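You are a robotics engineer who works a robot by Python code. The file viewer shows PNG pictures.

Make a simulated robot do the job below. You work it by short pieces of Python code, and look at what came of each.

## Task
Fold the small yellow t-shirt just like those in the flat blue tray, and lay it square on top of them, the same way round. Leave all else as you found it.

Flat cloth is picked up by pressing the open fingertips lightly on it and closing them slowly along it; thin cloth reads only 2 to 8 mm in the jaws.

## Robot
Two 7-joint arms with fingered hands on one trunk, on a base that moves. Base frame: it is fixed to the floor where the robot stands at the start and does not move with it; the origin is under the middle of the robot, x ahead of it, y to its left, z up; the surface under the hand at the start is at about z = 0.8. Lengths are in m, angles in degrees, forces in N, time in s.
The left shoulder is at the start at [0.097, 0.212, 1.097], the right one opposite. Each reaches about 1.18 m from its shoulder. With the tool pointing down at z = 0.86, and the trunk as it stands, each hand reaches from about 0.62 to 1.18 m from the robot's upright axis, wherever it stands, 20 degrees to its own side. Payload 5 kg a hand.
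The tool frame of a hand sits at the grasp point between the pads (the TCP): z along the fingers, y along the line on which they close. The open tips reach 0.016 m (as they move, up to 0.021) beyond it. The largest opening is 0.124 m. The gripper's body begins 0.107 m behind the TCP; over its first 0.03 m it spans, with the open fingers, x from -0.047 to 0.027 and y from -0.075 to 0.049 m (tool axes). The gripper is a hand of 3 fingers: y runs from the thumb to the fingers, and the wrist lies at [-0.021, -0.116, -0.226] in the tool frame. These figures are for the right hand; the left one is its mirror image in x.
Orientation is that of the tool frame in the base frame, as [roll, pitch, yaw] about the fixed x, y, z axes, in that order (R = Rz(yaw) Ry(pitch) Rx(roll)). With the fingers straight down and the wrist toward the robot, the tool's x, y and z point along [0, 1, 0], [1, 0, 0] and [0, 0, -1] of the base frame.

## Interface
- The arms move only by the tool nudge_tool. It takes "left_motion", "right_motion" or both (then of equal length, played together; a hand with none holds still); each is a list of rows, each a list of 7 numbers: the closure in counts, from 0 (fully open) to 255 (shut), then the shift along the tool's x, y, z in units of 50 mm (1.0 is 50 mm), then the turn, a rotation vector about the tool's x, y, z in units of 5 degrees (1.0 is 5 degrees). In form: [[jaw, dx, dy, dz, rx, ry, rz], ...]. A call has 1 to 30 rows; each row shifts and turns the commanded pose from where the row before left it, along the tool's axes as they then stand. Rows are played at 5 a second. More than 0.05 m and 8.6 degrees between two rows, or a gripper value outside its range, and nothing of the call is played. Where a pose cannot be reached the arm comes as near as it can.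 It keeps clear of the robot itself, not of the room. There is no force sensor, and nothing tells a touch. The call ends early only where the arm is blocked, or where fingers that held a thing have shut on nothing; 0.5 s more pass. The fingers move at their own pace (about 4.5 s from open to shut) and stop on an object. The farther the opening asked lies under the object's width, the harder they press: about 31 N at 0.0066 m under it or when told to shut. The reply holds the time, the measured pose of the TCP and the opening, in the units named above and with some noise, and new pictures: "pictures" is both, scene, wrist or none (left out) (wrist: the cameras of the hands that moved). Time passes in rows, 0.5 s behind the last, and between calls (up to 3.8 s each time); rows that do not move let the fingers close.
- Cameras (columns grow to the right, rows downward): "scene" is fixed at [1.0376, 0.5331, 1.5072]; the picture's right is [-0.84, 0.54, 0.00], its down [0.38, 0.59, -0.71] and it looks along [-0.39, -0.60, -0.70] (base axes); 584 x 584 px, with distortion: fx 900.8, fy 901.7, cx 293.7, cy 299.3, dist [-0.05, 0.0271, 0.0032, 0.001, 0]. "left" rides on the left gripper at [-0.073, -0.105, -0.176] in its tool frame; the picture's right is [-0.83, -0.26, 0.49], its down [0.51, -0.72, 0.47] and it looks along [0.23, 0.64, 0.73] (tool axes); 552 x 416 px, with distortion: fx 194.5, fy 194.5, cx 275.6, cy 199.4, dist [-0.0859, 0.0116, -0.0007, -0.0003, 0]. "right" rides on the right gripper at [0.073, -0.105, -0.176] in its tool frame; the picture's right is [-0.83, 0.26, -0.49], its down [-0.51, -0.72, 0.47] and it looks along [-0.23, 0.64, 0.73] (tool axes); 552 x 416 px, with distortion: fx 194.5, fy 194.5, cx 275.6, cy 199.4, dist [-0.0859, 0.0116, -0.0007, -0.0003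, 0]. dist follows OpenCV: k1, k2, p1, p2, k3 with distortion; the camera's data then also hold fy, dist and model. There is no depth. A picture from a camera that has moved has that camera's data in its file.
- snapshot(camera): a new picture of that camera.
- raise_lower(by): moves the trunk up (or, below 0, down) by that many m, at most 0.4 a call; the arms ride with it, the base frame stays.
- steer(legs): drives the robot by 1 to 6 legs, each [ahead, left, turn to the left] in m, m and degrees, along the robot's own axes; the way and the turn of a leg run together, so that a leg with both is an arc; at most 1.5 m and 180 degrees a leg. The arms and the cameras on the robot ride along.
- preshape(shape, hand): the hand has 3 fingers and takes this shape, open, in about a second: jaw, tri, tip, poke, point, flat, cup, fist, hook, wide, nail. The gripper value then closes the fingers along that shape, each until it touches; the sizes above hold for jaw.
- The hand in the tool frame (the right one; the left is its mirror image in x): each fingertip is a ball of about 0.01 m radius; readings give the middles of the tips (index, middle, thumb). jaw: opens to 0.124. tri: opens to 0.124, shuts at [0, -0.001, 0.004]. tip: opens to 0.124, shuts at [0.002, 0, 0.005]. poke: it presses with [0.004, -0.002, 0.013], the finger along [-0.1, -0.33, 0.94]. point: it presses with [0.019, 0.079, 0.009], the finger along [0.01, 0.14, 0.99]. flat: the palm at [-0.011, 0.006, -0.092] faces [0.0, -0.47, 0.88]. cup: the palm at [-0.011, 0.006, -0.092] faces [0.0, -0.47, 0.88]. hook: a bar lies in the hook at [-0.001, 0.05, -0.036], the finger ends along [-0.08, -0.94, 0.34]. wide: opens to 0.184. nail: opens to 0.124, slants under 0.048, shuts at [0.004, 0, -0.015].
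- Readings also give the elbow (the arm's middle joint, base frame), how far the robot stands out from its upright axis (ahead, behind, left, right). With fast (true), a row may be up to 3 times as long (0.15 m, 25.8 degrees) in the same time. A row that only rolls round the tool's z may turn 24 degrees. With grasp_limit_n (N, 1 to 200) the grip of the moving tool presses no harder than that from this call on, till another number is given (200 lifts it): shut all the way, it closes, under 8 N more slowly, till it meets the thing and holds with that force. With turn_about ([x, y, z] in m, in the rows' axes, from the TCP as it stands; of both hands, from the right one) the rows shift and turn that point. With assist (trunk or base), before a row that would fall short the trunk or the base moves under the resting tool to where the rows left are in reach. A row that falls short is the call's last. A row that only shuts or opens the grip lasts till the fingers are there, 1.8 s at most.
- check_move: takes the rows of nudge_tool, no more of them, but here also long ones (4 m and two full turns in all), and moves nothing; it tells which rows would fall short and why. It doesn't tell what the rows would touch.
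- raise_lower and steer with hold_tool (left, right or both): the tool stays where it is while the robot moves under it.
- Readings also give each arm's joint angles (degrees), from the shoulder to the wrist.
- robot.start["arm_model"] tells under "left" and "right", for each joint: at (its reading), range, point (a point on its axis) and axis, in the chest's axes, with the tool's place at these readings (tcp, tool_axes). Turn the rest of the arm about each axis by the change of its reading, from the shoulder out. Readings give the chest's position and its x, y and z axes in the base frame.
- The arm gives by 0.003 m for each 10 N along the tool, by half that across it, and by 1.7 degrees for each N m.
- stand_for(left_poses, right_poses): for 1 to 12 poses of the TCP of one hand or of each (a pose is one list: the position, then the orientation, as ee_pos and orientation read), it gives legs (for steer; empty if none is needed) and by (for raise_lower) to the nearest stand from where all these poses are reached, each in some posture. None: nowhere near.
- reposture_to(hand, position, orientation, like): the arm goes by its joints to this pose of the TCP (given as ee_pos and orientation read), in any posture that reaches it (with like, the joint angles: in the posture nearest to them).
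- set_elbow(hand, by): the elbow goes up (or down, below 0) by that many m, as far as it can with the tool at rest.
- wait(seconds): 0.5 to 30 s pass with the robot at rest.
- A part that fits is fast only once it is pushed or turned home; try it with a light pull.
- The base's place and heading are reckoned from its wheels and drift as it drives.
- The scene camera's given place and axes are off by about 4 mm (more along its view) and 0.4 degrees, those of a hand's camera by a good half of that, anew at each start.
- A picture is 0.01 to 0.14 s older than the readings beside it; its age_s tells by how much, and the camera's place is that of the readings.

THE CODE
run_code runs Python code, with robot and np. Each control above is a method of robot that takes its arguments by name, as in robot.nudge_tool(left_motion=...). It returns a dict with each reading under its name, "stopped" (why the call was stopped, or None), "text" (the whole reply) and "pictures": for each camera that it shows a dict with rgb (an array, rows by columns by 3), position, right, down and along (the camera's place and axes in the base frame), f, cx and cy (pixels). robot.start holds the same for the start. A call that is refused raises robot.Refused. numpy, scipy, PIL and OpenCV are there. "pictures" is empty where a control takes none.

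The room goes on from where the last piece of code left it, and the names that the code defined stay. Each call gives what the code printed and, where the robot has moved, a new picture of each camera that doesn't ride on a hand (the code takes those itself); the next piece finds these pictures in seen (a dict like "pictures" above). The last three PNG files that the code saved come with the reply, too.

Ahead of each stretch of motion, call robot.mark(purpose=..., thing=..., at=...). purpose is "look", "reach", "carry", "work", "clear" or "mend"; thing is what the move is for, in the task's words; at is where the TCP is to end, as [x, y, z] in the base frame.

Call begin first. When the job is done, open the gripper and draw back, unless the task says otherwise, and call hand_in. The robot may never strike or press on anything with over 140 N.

Request:
begin()

```text
The code runs in /workdir/runs/start0.
time_s: 0.0
left_ee_pos: [0.7636, 0.4006, 0.9564]
left_orientation: [179.8, 0.0, 90.3]
left_width: 0.1235
left_shape: jaw
left_fingertips: [[-0.0092, 0.0704, 0.0041], [0.0155, 0.0713, 0.0051], [0.0003, -0.0716, 0.0022]]
left_joint angles: [81.0, 51.9, -16.5, 108.8, 52.3, -96.8, 25.2]
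left_elbow: [0.3371, 0.582, 0.9091]
right_ee_pos: [0.6367, -0.2131, 0.9732]
right_orientation: [-179.7, 0.0, 90.0]
right_width: 0.1238
right_shape: jaw
right_fingertips: [[0.0088, 0.0711, 0.0036], [-0.0163, 0.0718, 0.0055], [0.0001, -0.072, 0.0017]]
right_joint angles: [106.0, 59.2, -51.7, 132.4, -117.7, 97.3, -118.0]
right_elbow: [0.3579, -0.6079, 1.028]
trunk travel left (down, up): [-0.286, 0.277]
robot x, y, heading: [0.005, -0.0023, -0.1]
stands out: [0.86, 0.3, 0.68, 0.7]
chest position: [0.0807, 0.0002, 1.1089]
chest axes: [[0.8129, 0.0, -0.5824], [0.0, 1.0, 0.0], [0.5824, 0.0, 0.8129]]
at 0 s; pictures: scene
```

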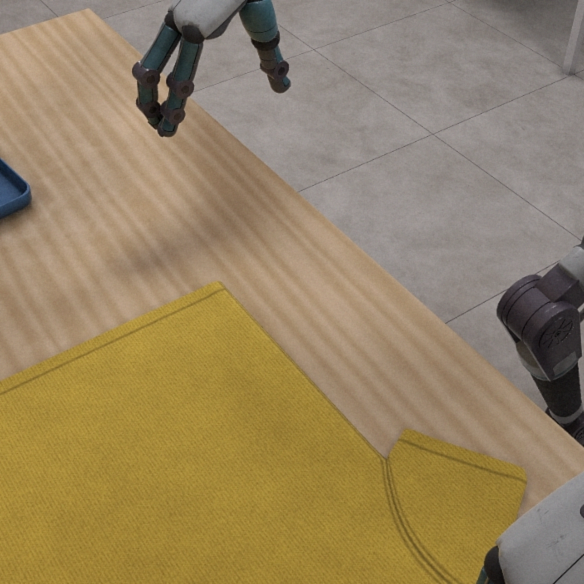

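```python
from PIL import Image
import cv2, json
print(robot.start.keys())
def show(p,name,scale=1):
    im=Image.fromarray(np.array(p['rgb']).astype(np.uint8))
    if scale!=1: im=im.resize((int(im.width*scale),int(im.height*scale)),Image.LANCZOS)
    im.save(name)
P={}
for c in ['left','right','scene']:
    r=robot.snapshot(camera=c)
    P[c]=r['pictures'][c]
    print(c,{k:v for k,v in P[c].items() if k!='rgb'})
    show(P[c],c+'0.png',2)
print(robot.start['arm_model'])
print(r['text'])
```

```text
dict_keys(['stopped', 'text', 'time_s', 'left_ee_pos', 'left_orientation', 'left_width', 'left_shape', 'left_fingertips', 'left_joint angles', 'left_elbow', 'right_ee_pos', 'right_orientation', 'right_width', 'right_shape', 'right_fingertips', 'right_joint angles', 'right_elbow', 'trunk travel left (down, up)', 'robot x, y, heading', 'stands out', 'chest position', 'chest axes', 'pictures', 'arm_model'])
left {'position': array([0.6582, 0.3266, 1.1307]), 'right': array([-0.2554, -0.8313, -0.4936]), 'down': array([-0.7235,  0.5029, -0.4727]), 'along': array([ 0.6413,  0.2364, -0.73  ]), 'f': 194.5, 'cx': 275.6, 'cy': 199.4, 'fy': 194.5, 'dist': array([-0.0859,  0.0116, -0.0007, -0.0003,  0.    ]), 'model': 'radial', 'age_s': 0.039}
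right {'position': array([ 0.5336, -0.1403,  1.1486]), 'right': array([ 0.2655, -0.8301,  0.4904]), 'down': array([-0.7236, -0.5077, -0.4675]), 'along': array([ 0.6371, -0.2308, -0.7355]), 'f': 194.5, 'cx': 275.6, 'cy': 199.4, 'fy': 194.5, 'dist': array([-0.0859,  0.0116, -0.0007, -0.0003,  0.    ]), 'model': 'radial', 'age_s': 0.019}
scene {'position': array([1.0376, 0.5331, 1.5072]), 'right': array([-0.8393,  0.5437,  0.    ]), 'down': array([ 0.3831,  0.5913, -0.7097]), 'along': array([-0.3858, -0.5956, -0.7045]), 'f': 900.8, 'cx': 293.7, 'cy': 299.3, 'fy': 901.7, 'dist': array([-0.05  ,  0.0271,  0.0032,  0.001 ,  0.    ]), 'model': 'radial', 'age_s': 0.051}
{'left': {'at': [81.03, 51.88, -16.5, 108.79, 52.28, -96.83, 25.17], 'range': [[-66.0, 170.0], [-23.0, 147.0], [-147.0, 147.0], [2.0, 144.0], [-164.0, 164.0], [-115.0, 115.0], [-172.0, 172.0]], 'point': [[0.02, 0.1279, 0.0], [0.02, 0.2117, 0.0], [0.1075, 0.3246, -0.0138], [0.325, 0.5818, -0.0133], [0.3718, 0.5472, 0.1204], [0.4181, 0.4213, 0.389], [0.4706, 0.4215, 0.3728]], 'axis': [[0.0, -1.0, 0.0], [0.156, 0.0, 0.9878], [-0.6098, -0.7867, 0.0963], [0.7008, -0.5919, -0.3982], [-0.1542, 0.4194, -0.8946], [-0.1222, -0.9066, -0.4039], [-0.9552, -0.0031, 0.2961]], 'slides': [False, False, False, False, False, False, False], 'tcp': [0.644, 0.4006, 0.2738], 'tool_axes': [[-0.004, 1.0, -0.0025], [0.8113, 0.0047, 0.5847], [0.5847, 0.0003, -0.8113]]}, 'right': {'at': [105.97, 59.22, -51.71, 132.42, -117.73, 97.25, -117.97], 'range': [[-66.0, 170.0], [-23.0, 147.0], [-147.0, 147.0], [2.0, 144.0], [-164.0, 164.0], [-115.0, 115.0], [-172.0, 172.0]], 'point': [[0.02, -0.128, 0.0], [0.02, -0.2117, 0.0], [0.0906, -0.335, 0.0202], [0.2726, -0.6083, 0.0954], [0.3001, -0.4975, 0.1861], [0.3064, -0.2345, 0.3308], [0.3588, -0.2345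, 0.3141]], 'axis': [[0.0, -1.0, 0.0], [0.2751, 0.0, -0.9614], [0.4921, -0.8591, 0.1408], [-0.7277, -0.3171, 0.6082], [0.0209, 0.8761, 0.4818], [-0.2683, 0.4691, -0.8414], [0.9528, 0.0002, -0.3037]], 'slides': [False, False, False, False, False, False, False], 'tcp': [0.5312, -0.2131, 0.2137], 'tool_axes': [[-0.0001, 1.0, 0.0002], [0.816, 0.0, 0.5781], [0.5781, 0.0003, -0.816]]}}
taken
at 0 s; pictures: left0.png, right0.png, scene0.png
```

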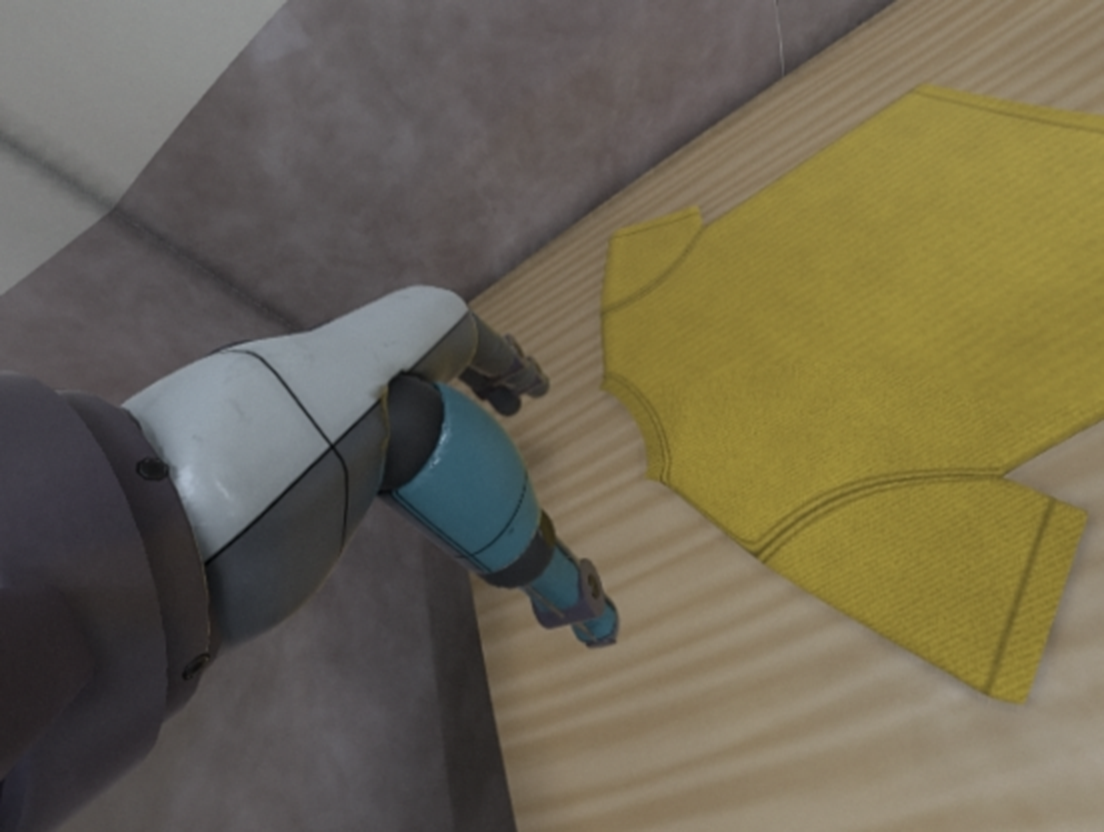

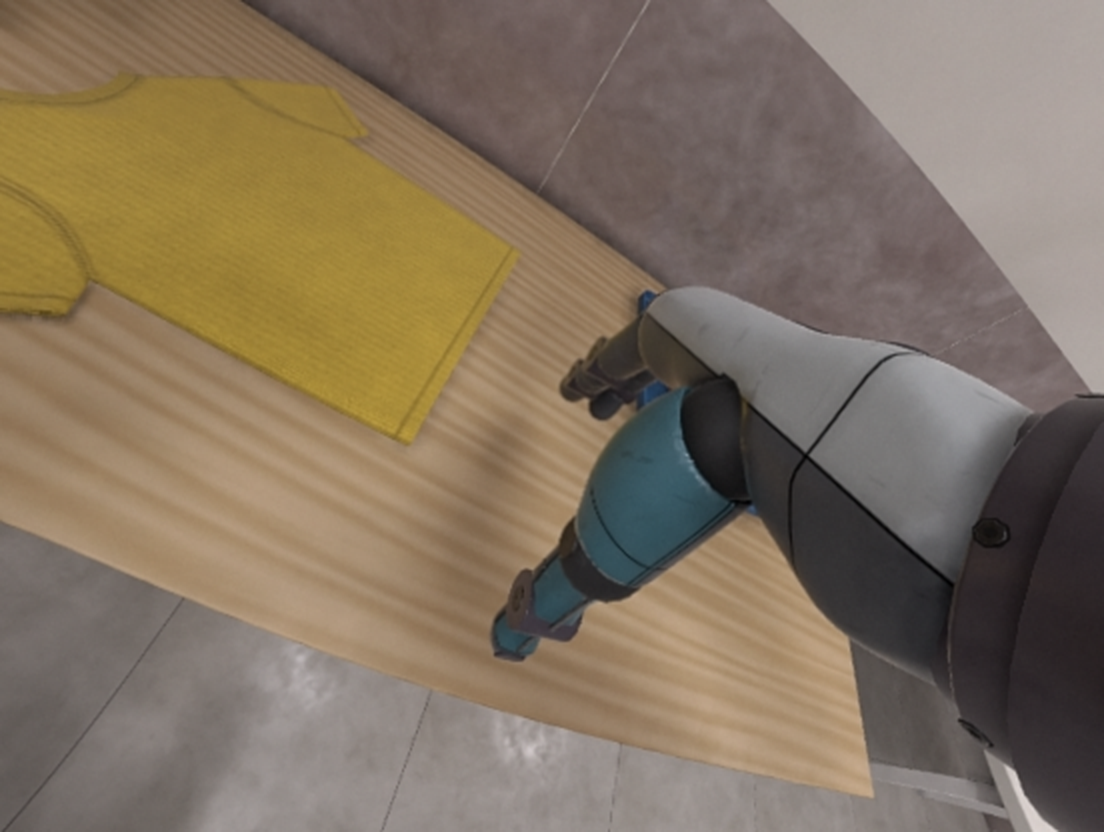

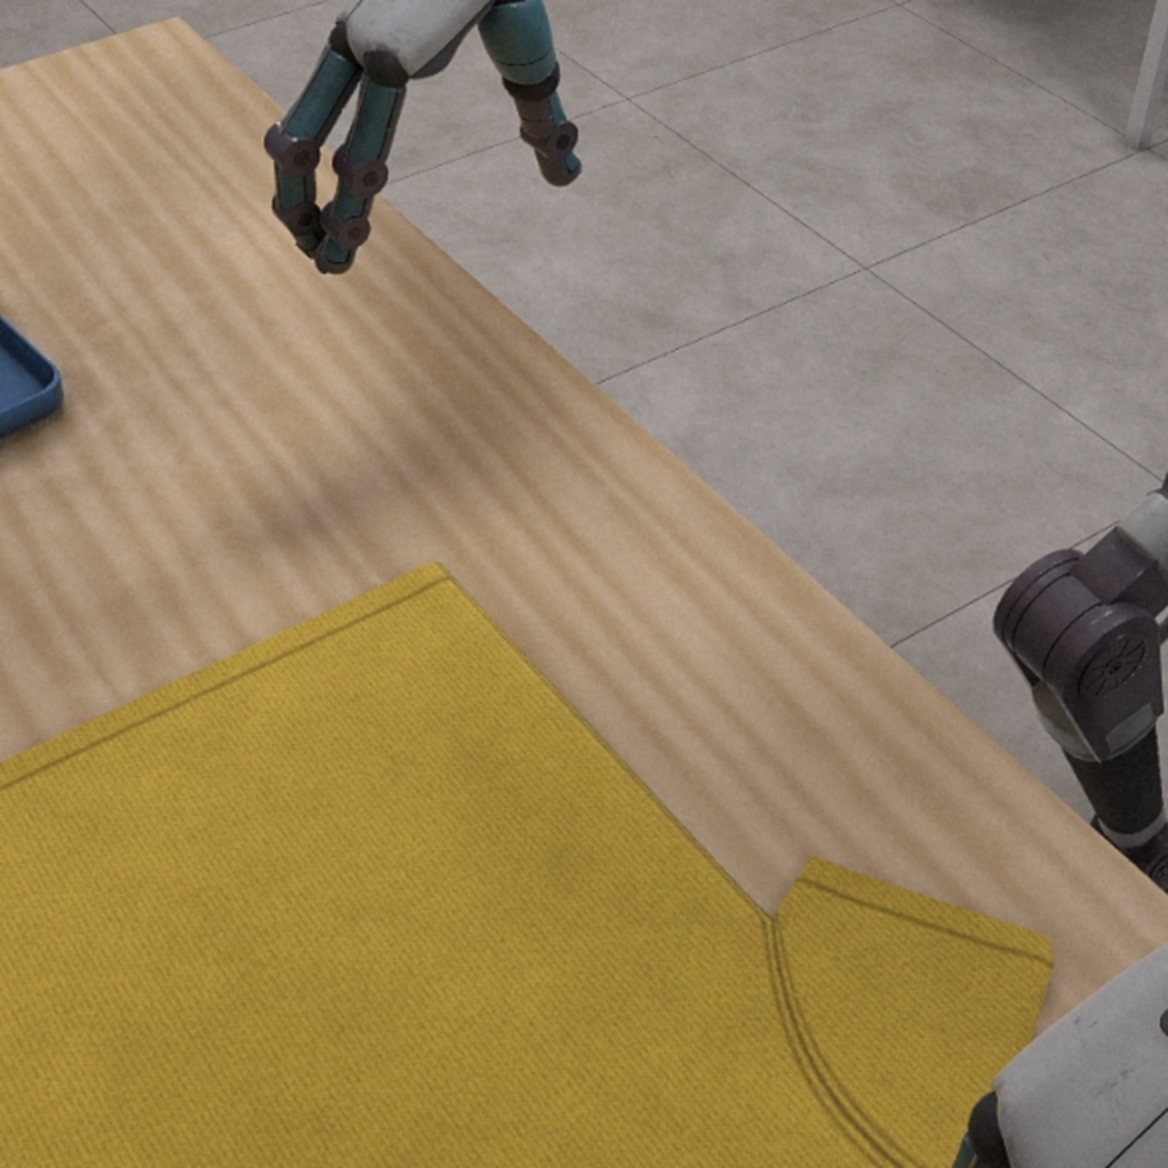

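```python
from scipy.spatial.transform import Rotation as Rot
def KD(p):
    return np.array([[p['f'],0,p['cx']],[0,p.get('fy',p['f']),p['cy']],[0,0,1.]]), np.array(p.get('dist',np.zeros(5)),float)
def camR(p):
    M=np.array([p['right'],p['down'],p['along']],float)
    u,s,vt=np.linalg.svd(M); return u@vt
def proj(p,X):
    X=np.atleast_2d(np.array(X,float)); c=(X-p['position'])@camR(p).T
    K,D=KD(p); z=c[:,2]; x=c[:,0]/z; y=c[:,1]/z; r2=x*x+y*y
    k=1+D[0]*r2+D[1]*r2**2+D[4]*r2**3
    xd=x*k+2*D[2]*x*y+D[3]*(r2+2*x*x); yd=y*k+D[2]*(r2+2*y*y)+2*D[3]*x*y
    uv=np.stack([K[0,0]*xd+K[0,2],K[1,1]*yd+K[1,2]],1)
    uv[(z<=0.01)|(r2>7)]=-1e4
    return uv
def ray(p,uv):
    K,D=KD(p)
    n=cv2.undistortPointsIter(np.array(uv,float).reshape(-1,1,2),K,D,None,None,(cv2.TERM_CRITERIA_COUNT|cv2.TERM_CRITERIA_EPS,200,1e-10)).reshape(-1,2)
    d=np.c_[n,np.ones(len(n))]@camR(p)
    return d/np.linalg.norm(d,axis=1)[:,None]
def back(p,uv,z=0.8):
    d=ray(p,uv); t=(z-p['position'][2])/d[:,2]
    return p['position']+d*t[:,None]
def tri(obs):
    A=np.zeros((3,3));b=np.zeros(3)
    for p,uv in obs:
        d=ray(p,uv)[0];M=np.eye(3)-np.outer(d,d);A+=M;b+=M@p['position']
    X=np.linalg.solve(A,b)
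    return X,[np.round(proj(p,X)[0]-np.array(uv),1) for p,uv in obs]
def ortho(p,xr=(0.4,1.3),yr=(-0.7,0.65),z=0.8,res=0.00125,grid=0.05,name=None,pts=None):
    # image up = +x, image left = +y
    xs=np.arange(xr[1],xr[0],-res); ys=np.arange(yr[1],yr[0],-res)
    Y,X=np.meshgrid(ys,xs)
    uv=proj(p,np.c_[X.ravel(),Y.ravel(),np.full(X.size,z)]).astype(np.float32)
    im=cv2.remap(np.array(p['rgb']).astype(np.uint8),uv[:,0].reshape(X.shape),uv[:,1].reshape(X.shape),cv2.INTER_CUBIC)
    im=np.ascontiguousarray(im)
    if grid:
        ov=im.copy()
        for x in np.arange(np.ceil(xr[0]/grid)*grid,xr[1],grid):
            r=int(round((xr[1]-x)/res)); cv2.line(ov,(0,r),(im.shape[1],r),(255,255,255),1); cv2.putText(im,'%.2f'%x,(0,r),0,0.4,(255,0,0),1);cv2.putText(ov,'%.2f'%x,(0,r),0,0.4,(255,0,0),1)
        for y in np.arange(np.ceil(yr[0]/grid)*grid,yr[1],grid):
            c=int(round((yr[1]-y)/res)); cv2.line(ov,(c,0),(c,im.shape[0]),(255,255,255),1); cv2.putText(im,'%.2f'%y,(c-14,12),0,0.36,(255,0,0),1);cv2.putText(ov,'%.2f'%y,(c-14,12),0,0.36,(255,0,0),1)
        im=cv2.addWeighted(im,0.8,ov,0.2,0)
    if pts is not None:
        for q in pts:
            cv2.circle(im,(int(round((yr[1]-q[1])/res)),int(round((xr[1]-q[0])/res))),3,(255,0,0),-1)
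    if name: Image.fromarray(im).save(name)
    return im
np.set_printoptions(precision=4,suppress=True,linewidth=150)
print(tri([(P['scene'],(220,281)),(P['right'],(410/2-.25,444/2-.25))]))
print(tri([(P['scene'],(387,459)),(P['right'],(92/2-.25,281/2-.25)),(P['left'],(1003/2-.25,475/2-.25))]))
print(tri([(P['scene'],(406,428)),(P['left'],(1087/2-.25,512/2-.25))]))
print(tri([(P['right'],(519/2-.25,252/2-.25)),(P['left'],(922/2-.25,85/2-.25))]))
print(tri([(P['right'],(872/2-.25,797/2-.25)),(P['scene'],(89,8))]))
for c in P: ortho(P[c],name='o_'+c+'.png')
```

```text
(array([ 0.7012, -0.1363,  0.796 ]), [array([2.4, 0.9]), array([ 1.5, -0.5])])
(array([0.6887, 0.1608, 0.7964]), [array([ 1.6, -1.2]), array([ 3.1, -0.8]), array([-0. ,  2.1])])
(array([0.6542, 0.1428, 0.7984]), [array([-0.1, -0.2]), array([-0.3,  0.1])])
(array([ 1.0624, -0.1204,  0.7991]), [array([ 0.9, -1.1]), array([0.5, 1.9])])
(array([ 0.5472, -0.8747,  0.7786]), [array([0.2, 0. ]), array([0.1, 0.2])])
at 0 s; pictures: o_left.png, o_right.png, o_scene.png
```

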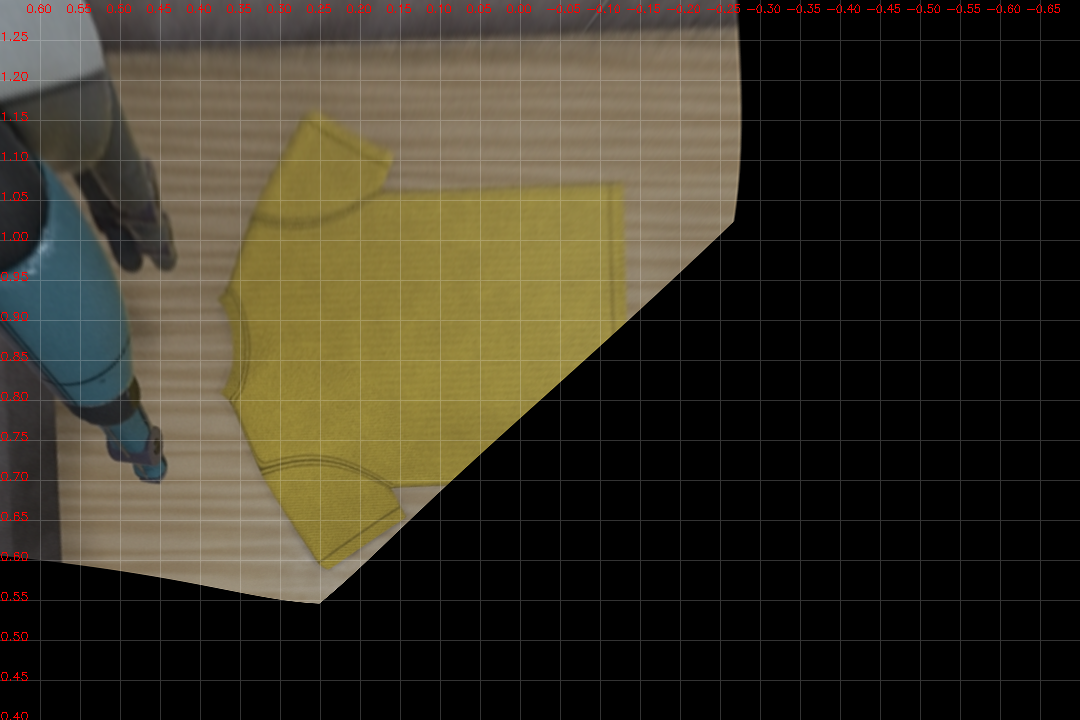

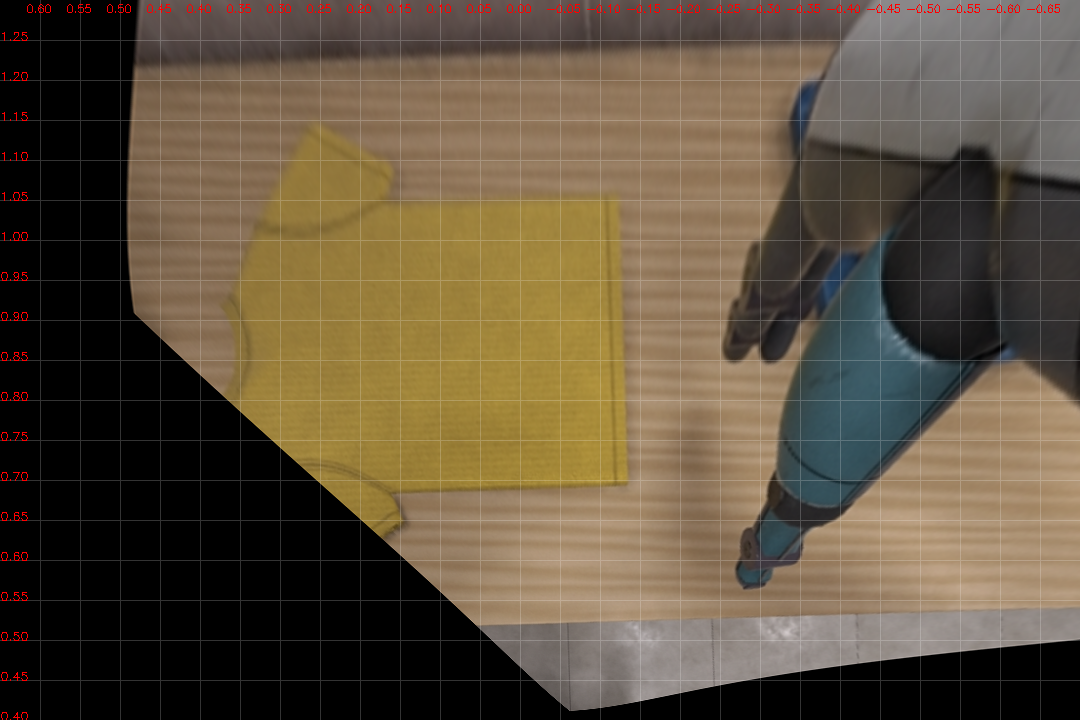

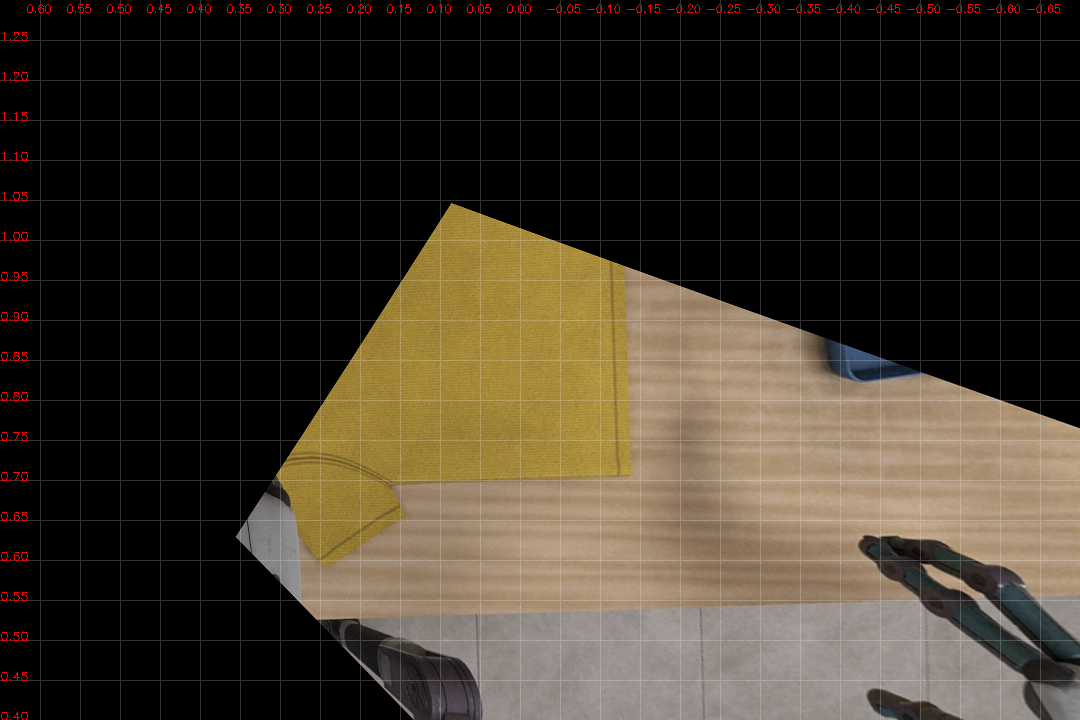

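```python
from scipy.spatial.transform import Slerp
def Rof(o): return Rot.from_euler('xyz',o,degrees=True)
def Rdown(yaw=90): return Rof([180,0,yaw])
CAM={'left':([-0.073,-0.105,-0.176],[-0.83,-0.26,0.49],[0.51,-0.72,0.47],[0.23,0.64,0.73]),'right':([0.073,-0.105,-0.176],[-0.83,0.26,-0.49],[-0.51,-0.72,0.47],[-0.23,0.64,0.73])}
def fakecam(h,pos,R):
    c=CAM[h];p=dict(P[h]);p['position']=np.array(pos)+R.apply(c[0]);p['right']=R.apply(c[1]);p['down']=R.apply(c[2]);p['along']=R.apply(c[3]);return p
S=robot.start
cmd={h:[np.array(S[h+'_ee_pos'],float),Rof(S[h+'_orientation']),0] for h in ['left','right']}
def rows_from(h,poses,start=None):
    p,R,_=start or cmd[h]; rows=[]
    for q,Q,j in poses:
        d=R.inv().apply(np.array(q)-p)/0.05; w=(R.inv()*Q).as_rotvec(degrees=True)/5
        rows.append([float(j)]+[float(v) for v in d]+[float(v) for v in w]); p=np.array(q);R=Q
    return rows
def line(a,b,n,ease=True):
    sl=Slerp([0,1],Rot.concatenate([a[1],b[1]]));out=[]
    for i in range(1,n+1):
        t=i/n
        if ease: t=0.5*t+0.5*(0.5-0.5*np.cos(np.pi*t))
        out.append([np.array(a[0])*(1-t)+np.array(b[0])*t,sl(min(t,1)),b[2]])
    return out
last=S
def report(r):
    for h in ['left','right']:
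        print(h,r[h+'_ee_pos'],r[h+'_orientation'],'w',r[h+'_width'],'err mm',np.round(1000*(np.array(r[h+'_ee_pos'])-cmd[h][0]),1),'J',r[h+'_joint angles'],'elb',r[h+'_elbow'])
    print('t',r['time_s'],'stopped',r['stopped'],'chest',r['chest position'],'base',r['robot x, y, heading'])
def play(L=None,R=None,**kw):
    global last
    a={}
    if L is not None: a['left_motion']=rows_from('left',L)
    if R is not None: a['right_motion']=rows_from('right',R)
    r=robot.nudge_tool(**a,**kw)
    if L is not None: cmd['left']=[np.array(L[-1][0]),L[-1][1],L[-1][2]]
    if R is not None: cmd['right']=[np.array(R[-1][0]),R[-1][1],R[-1][2]]
    last=r; report(r); return r
def check(L=None,R=None):
    a={}
    if L is not None: a['left_motion']=rows_from('left',L)
    if R is not None: a['right_motion']=rows_from('right',R)
    r=robot.check_move(**a); print(r['text']); return r
box=[[0.84,-0.38,0.81],[1.19,-0.34,0.81],[1.22,-0.64,0.81],[0.87,-0.68,0.81]]
ims=[]
for pos,yaw in [((0.86,-0.56,1.02),65),((0.88,-0.62,1.0),70),((0.85,-0.45,1.02),45),((0.92,-0.6,1.02),60)]:
    fc=fakecam('right',pos,Rdown(yaw)); im=np.array(P['right']['rgb']).astype(np.uint8).copy()
    cv2.polylines(im,[proj(fc,box).astype(np.int32)],True,(255,0,0),2); ims.append(im)
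Image.fromarray(np.vstack([np.hstack(ims[:2]),np.hstack(ims[2:])])).save('plan.png')
check(R=line(cmd['right'],[(0.92,-0.6,1.02),Rdown(60),0],14))
```

```text
every row is in reach
right fingertips at the last pose, as now bent (base frame): [[0.986, -0.628, 1.016], [0.974, -0.65, 1.015], [0.858, -0.564, 1.018]]
at 0 s; pictures: scene, plan.png
```

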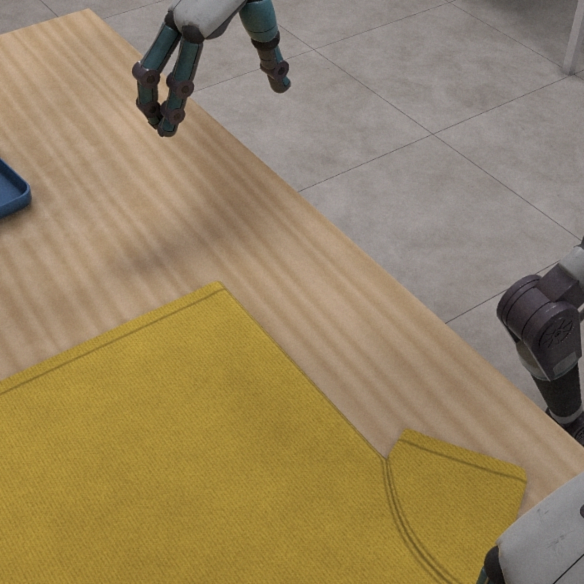

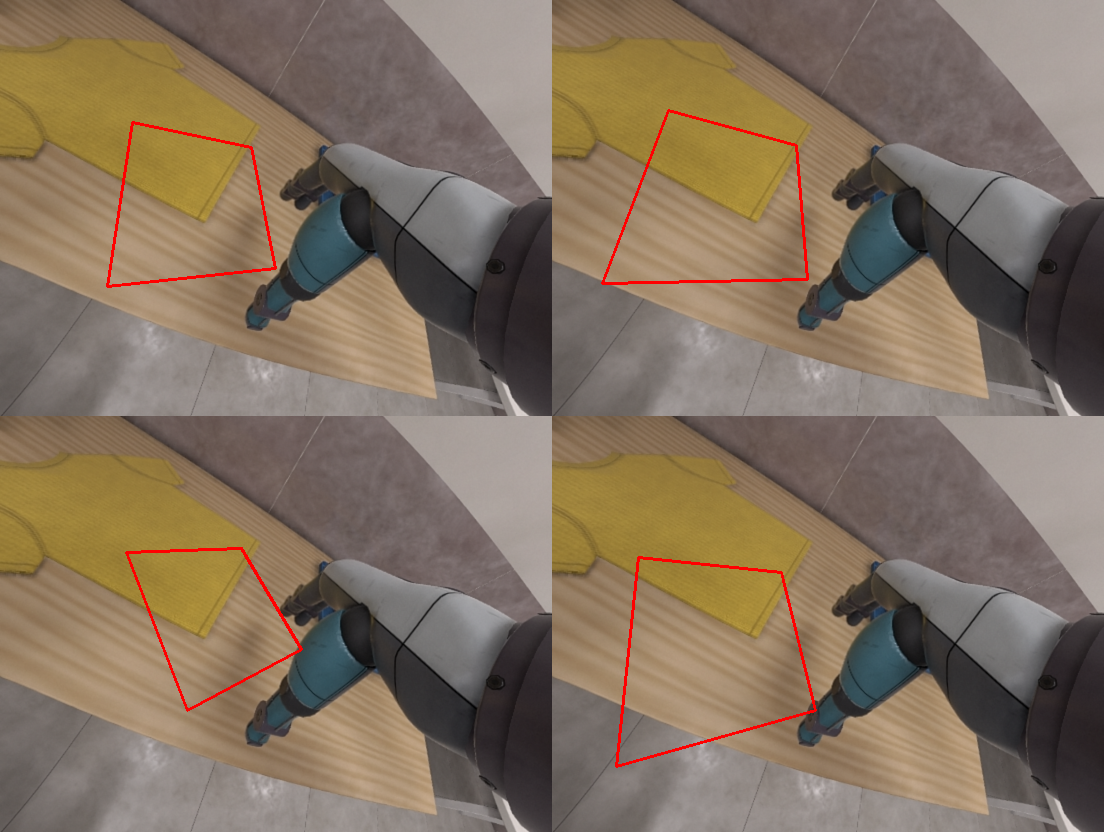

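```python
robot.mark(purpose="look",thing="folded shirts in the flat blue tray",at=[0.87,-0.56,1.0])
r=play(R=line(cmd['right'],[(0.87,-0.56,1.0),Rdown(60),0],14),pictures='wrist')
T1=robot.snapshot(camera='right')['pictures']['right']
show(T1,'t1.png',2)
ortho(T1,xr=(0.7,1.3),yr=(-0.85,-0.2),z=0.82,res=0.0006,name='o_t1.png');
```

```text
left [0.7637, 0.4005, 0.9564] [179.8, 0.0, 90.3] w 0.1235 err mm [ 0.1 -0.1  0. ] J [81.0, 51.9, -16.5, 108.8, 52.3, -96.8, 25.2] elb [0.3371, 0.582, 0.9091]
right [0.8695, -0.5601, 0.9998] [-179.9, -0.2, 59.9] w 0.1238 err mm [-0.5 -0.1 -0.2] J [110.6, 59.3, -50.8, 82.0, -128.3, 87.7, -137.7] elb [0.3621, -0.6089, 1.049]
t 3.3 stopped None chest [0.0808, 0.0001, 1.1089] base [0.0051, -0.0023, -0.1]
at 3 s; pictures: scene, t1.png, o_t1.png
```

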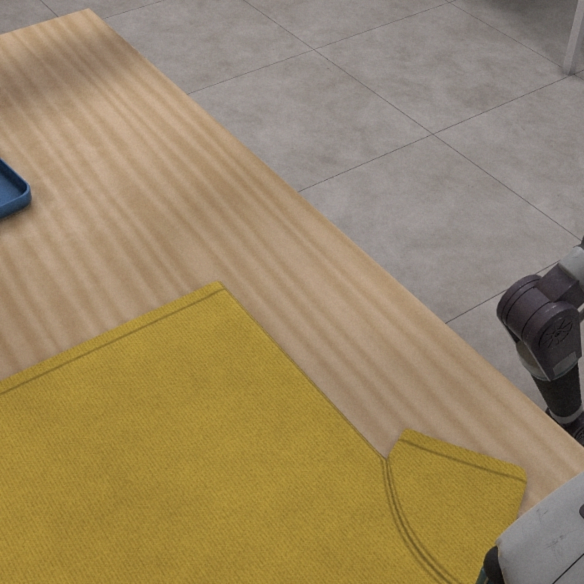

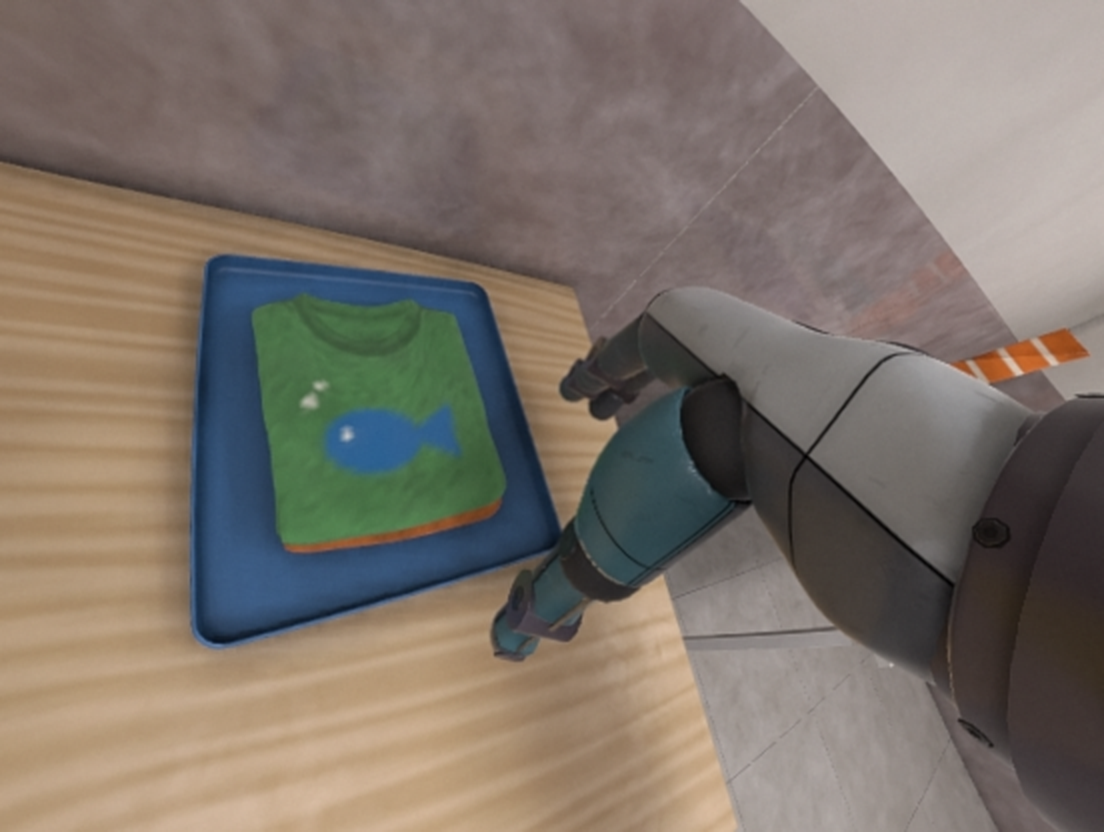

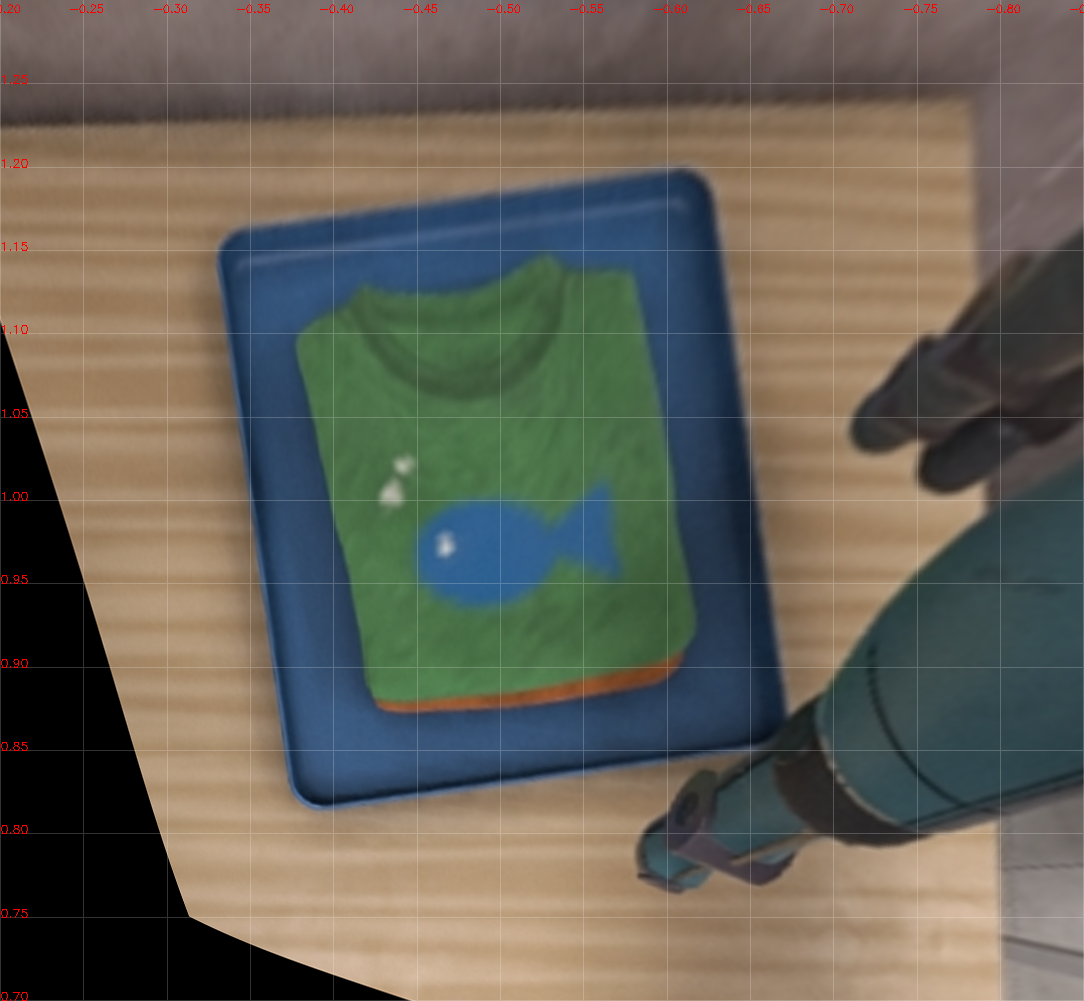

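```python
def avgsnap(c,n=4):
    ps=[robot.snapshot(camera=c)['pictures'][c] for _ in range(n)]
    p=dict(ps[0]); p['rgb']=np.mean([np.array(q['rgb'],float) for q in ps],0)
    for k in ['position','right','down','along']: p[k]=np.mean([q[k] for q in ps],0)
    return p
T1=avgsnap('right',6)
def crop(p,x0,y0,x1,y1,s,name,gain=1):
    im=Image.fromarray(np.clip(np.array(p['rgb'],float)*gain,0,255).astype(np.uint8)).crop((x0,y0,x1,y1)).resize(((x1-x0)*s,(y1-y0)*s),Image.BICUBIC); im.save(name)
crop(T1,85,115,295,335,5,'c1.png',1.4)
ZT=0.798
for nm,c,uv in [('hemN','scene',(220,281)),('hemN','right',(204.8,221.8)),('hemF','right',(259.3,125.8)),('hemF','left',(460.8,42.3)),('pitN','scene',(387,459)),('pitN','left',(501.2,237.3)),('cuffNlo','left',(543.3,255.8)),('cuffNlo','scene',(406,428)),('cuffNup','left',(512,351.5)),('cuffNup','scene',(526,469)),('neckN','left',(323.5,239)),('neckF','left',(300.5,194)),('neckF','right',(59,36)),('cuffFup','left',(305,118.5)),('cuffFup','right',(166,43)),('cuffFlo','left',(349,103)),('cuffFlo','right',(184,66.5)),('pitF','left',(352,112))]:
    print(nm,c,back(P[c],uv,ZT)[0])
ims=[]
for pos,yaw in [((0.83,-0.47,0.97),60),((0.8,-0.45,0.97),65),((0.8,-0.5,0.95),70),((0.78,-0.48,0.95),65)]:
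    fc=fakecam('right',pos,Rdown(yaw)); im=np.array(T1['rgb']).astype(np.uint8).copy()
    cv2.polylines(im,[proj(fc,[[0.88,-0.425,.82],[1.1,-0.38,.82],[1.135,-0.58,.82],[0.91,-0.615,.82]]).astype(np.int32)],True,(255,0,0),2); ims.append(im)
Image.fromarray(np.vstack([np.hstack(ims[:2]),np.hstack(ims[2:])])).save('plan.png')
def H(head): return Rdown(90+head)
check(L=[[(0.633,0.235,0.81),H(-10),0],[(0.77,0.235,0.93),H(-10),0],[(0.92,0.24,0.83),H(-10),0],[(1.12,0.25,0.81),H(10),0]],R=[[(0.725,-0.11,0.81),H(45),0],[(0.78,-0.11,0.86),H(45),0],[(0.84,-0.11,0.83),H(45),0],[(1.04,-0.1,0.81),H(-45),0]])
```

```text
hemN scene [ 0.7037 -0.1371  0.798 ]
hemN right [ 0.6978 -0.1346  0.798 ]
hemF right [ 1.0564 -0.1203  0.798 ]
hemF left [ 1.0703 -0.127   0.798 ]
pitN scene [0.6917 0.1619 0.798 ]
pitN left [0.6907 0.1596 0.798 ]
cuffNlo left [0.6541 0.1422 0.798 ]
cuffNlo scene [0.654  0.1428 0.798 ]
cuffNup left [0.5879 0.2393 0.798 ]
cuffNup scene [0.5887 0.2424 0.798 ]
neckN left [0.8085 0.3732 0.798 ]
neckF left [0.9263 0.376  0.798 ]
neckF right [0.9169 0.3751 0.798 ]
cuffFup left [1.1566 0.2695 0.798 ]
cuffFup right [1.1524 0.2632 0.798 ]
cuffFlo left [1.1042 0.1575 0.798 ]
cuffFlo right [1.0959 0.1615 0.798 ]
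pitF left [1.0666 0.1706 0.798 ]
every row is in reach
left fingertips at the last pose, as now bent (base frame): [[1.191, 0.253, 0.806], [1.187, 0.278, 0.805], [1.049, 0.237, 0.808]]
right fingertips at the last pose, as now bent (base frame): [[1.097, -0.144, 0.806], [1.08, -0.162, 0.805], [0.989, -0.049, 0.808]]
at 3 s; pictures: scene, c1.png, plan.png
```

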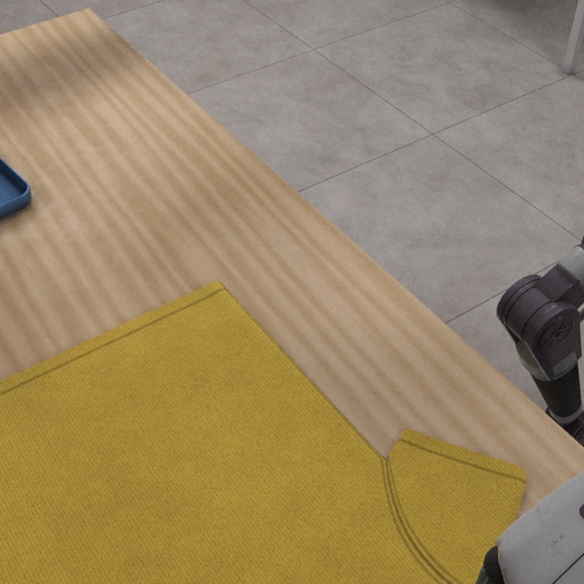

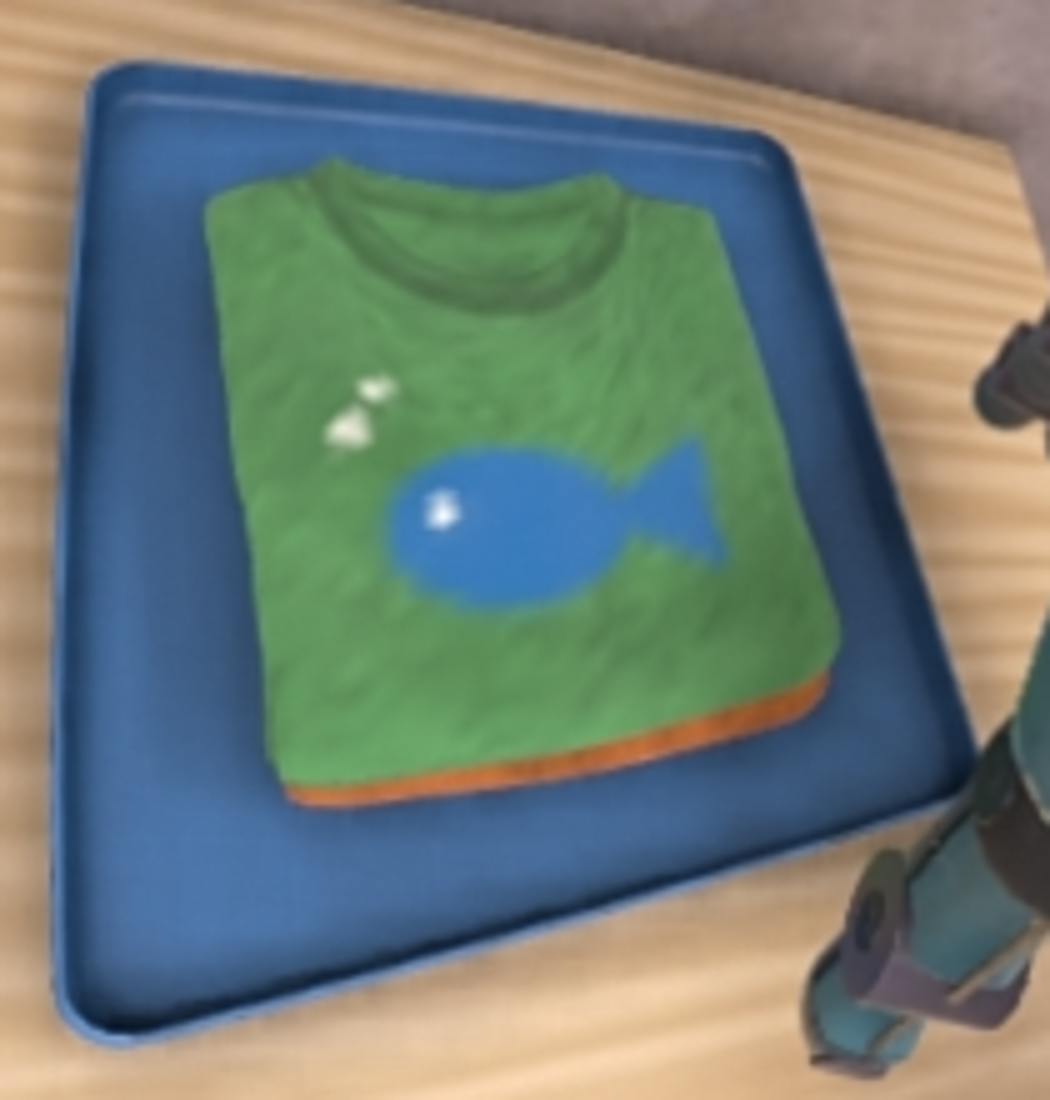

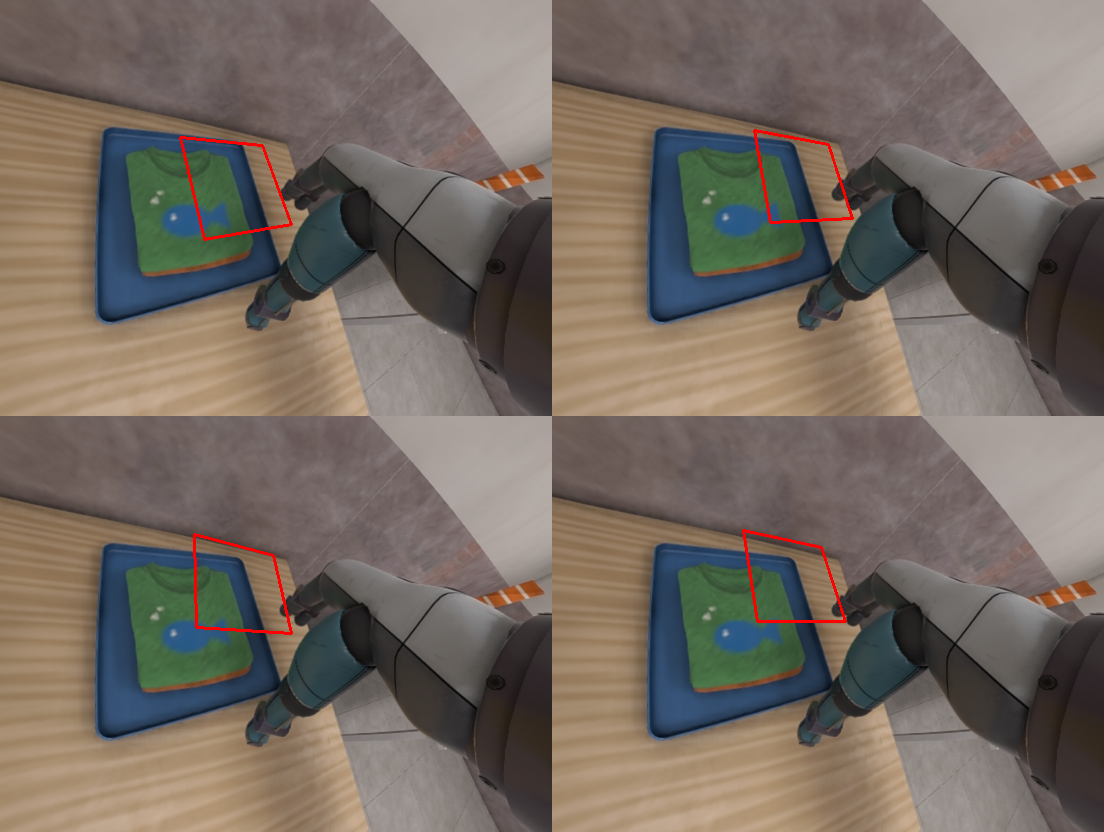

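```python
def cnt(w): return float(np.clip(255*(1-w/0.124),0,255))
def grab_seen(r,c): return r['pictures'][c]
robot.mark(purpose="reach",thing="near hem corner and near sleeve of the yellow t-shirt",at=[0.729,-0.105,0.835])
r=play(R=line(cmd['right'],[(0.825,-0.46,0.965),Rdown(62),0],4),pictures='wrist')
T2=avgsnap('right',4)
n=16
r=play(L=line(cmd['left'],[(0.6305,0.2336,0.835),H(-10),cnt(0.042)],n),R=line(cmd['right'],[(0.729,-0.105,0.835),H(46),cnt(0.042)],n))
print(r['left_fingertips'],r['right_fingertips'])
L1=avgsnap('left',2);R1=avgsnap('right',2)
crop(T2,165,115,315,265,7,'c2.png',1.4)
show(L1,'l.png',2);show(R1,'r.png',2)
```

```text
left [0.7636, 0.4005, 0.9564] [179.8, 0.0, 90.3] w 0.1235 err mm [ 0.  -0.1  0. ] J [81.0, 51.9, -16.5, 108.8, 52.3, -96.8, 25.2] elb [0.3371, 0.582, 0.9091]
right [0.8245, -0.4599, 0.9649] [179.7, 0.1, 61.8] w 0.1238 err mm [-0.5  0.1 -0.1] J [105.7, 61.0, -51.7, 98.3, -129.0, 91.2, -125.7] elb [0.3461, -0.6161, 1.0308]
t 4.6 stopped None chest [0.0807, 0.0002, 1.1089] base [0.0051, -0.0023, -0.1]
left [0.6306, 0.2336, 0.8345] [179.8, -0.2, 80.2] w 0.0423 err mm [ 0.1  0.  -0.5] J [63.7, 49.3, -20.9, 133.8, 44.9, -94.6, 37.0] elb [0.278, 0.566, 0.8289]
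right [0.729, -0.1047, 0.8348] [-179.9, 0.3, 136.0] w 0.0414 err mm [ 0.   0.3 -0.2] J [97.3, 48.0, -58.9, 113.1, -111.8, 69.4, -167.6] elb [0.4079, -0.5469, 0.9511]
t 8.3 stopped None chest [0.0809, 0.0002, 1.1092] base [0.0051, -0.0023, -0.1]
[[-0.0081, 0.0299, 0.005], [0.0143, 0.0294, 0.0051], [-0.0003, -0.0309, 0.0025]] [[0.0082, 0.0295, 0.0044], [-0.0151, 0.0298, 0.0055], [-0.0002, -0.0326, 0.0033]]
at 8 s; pictures: scene, c2.png, l.png, r.png
```

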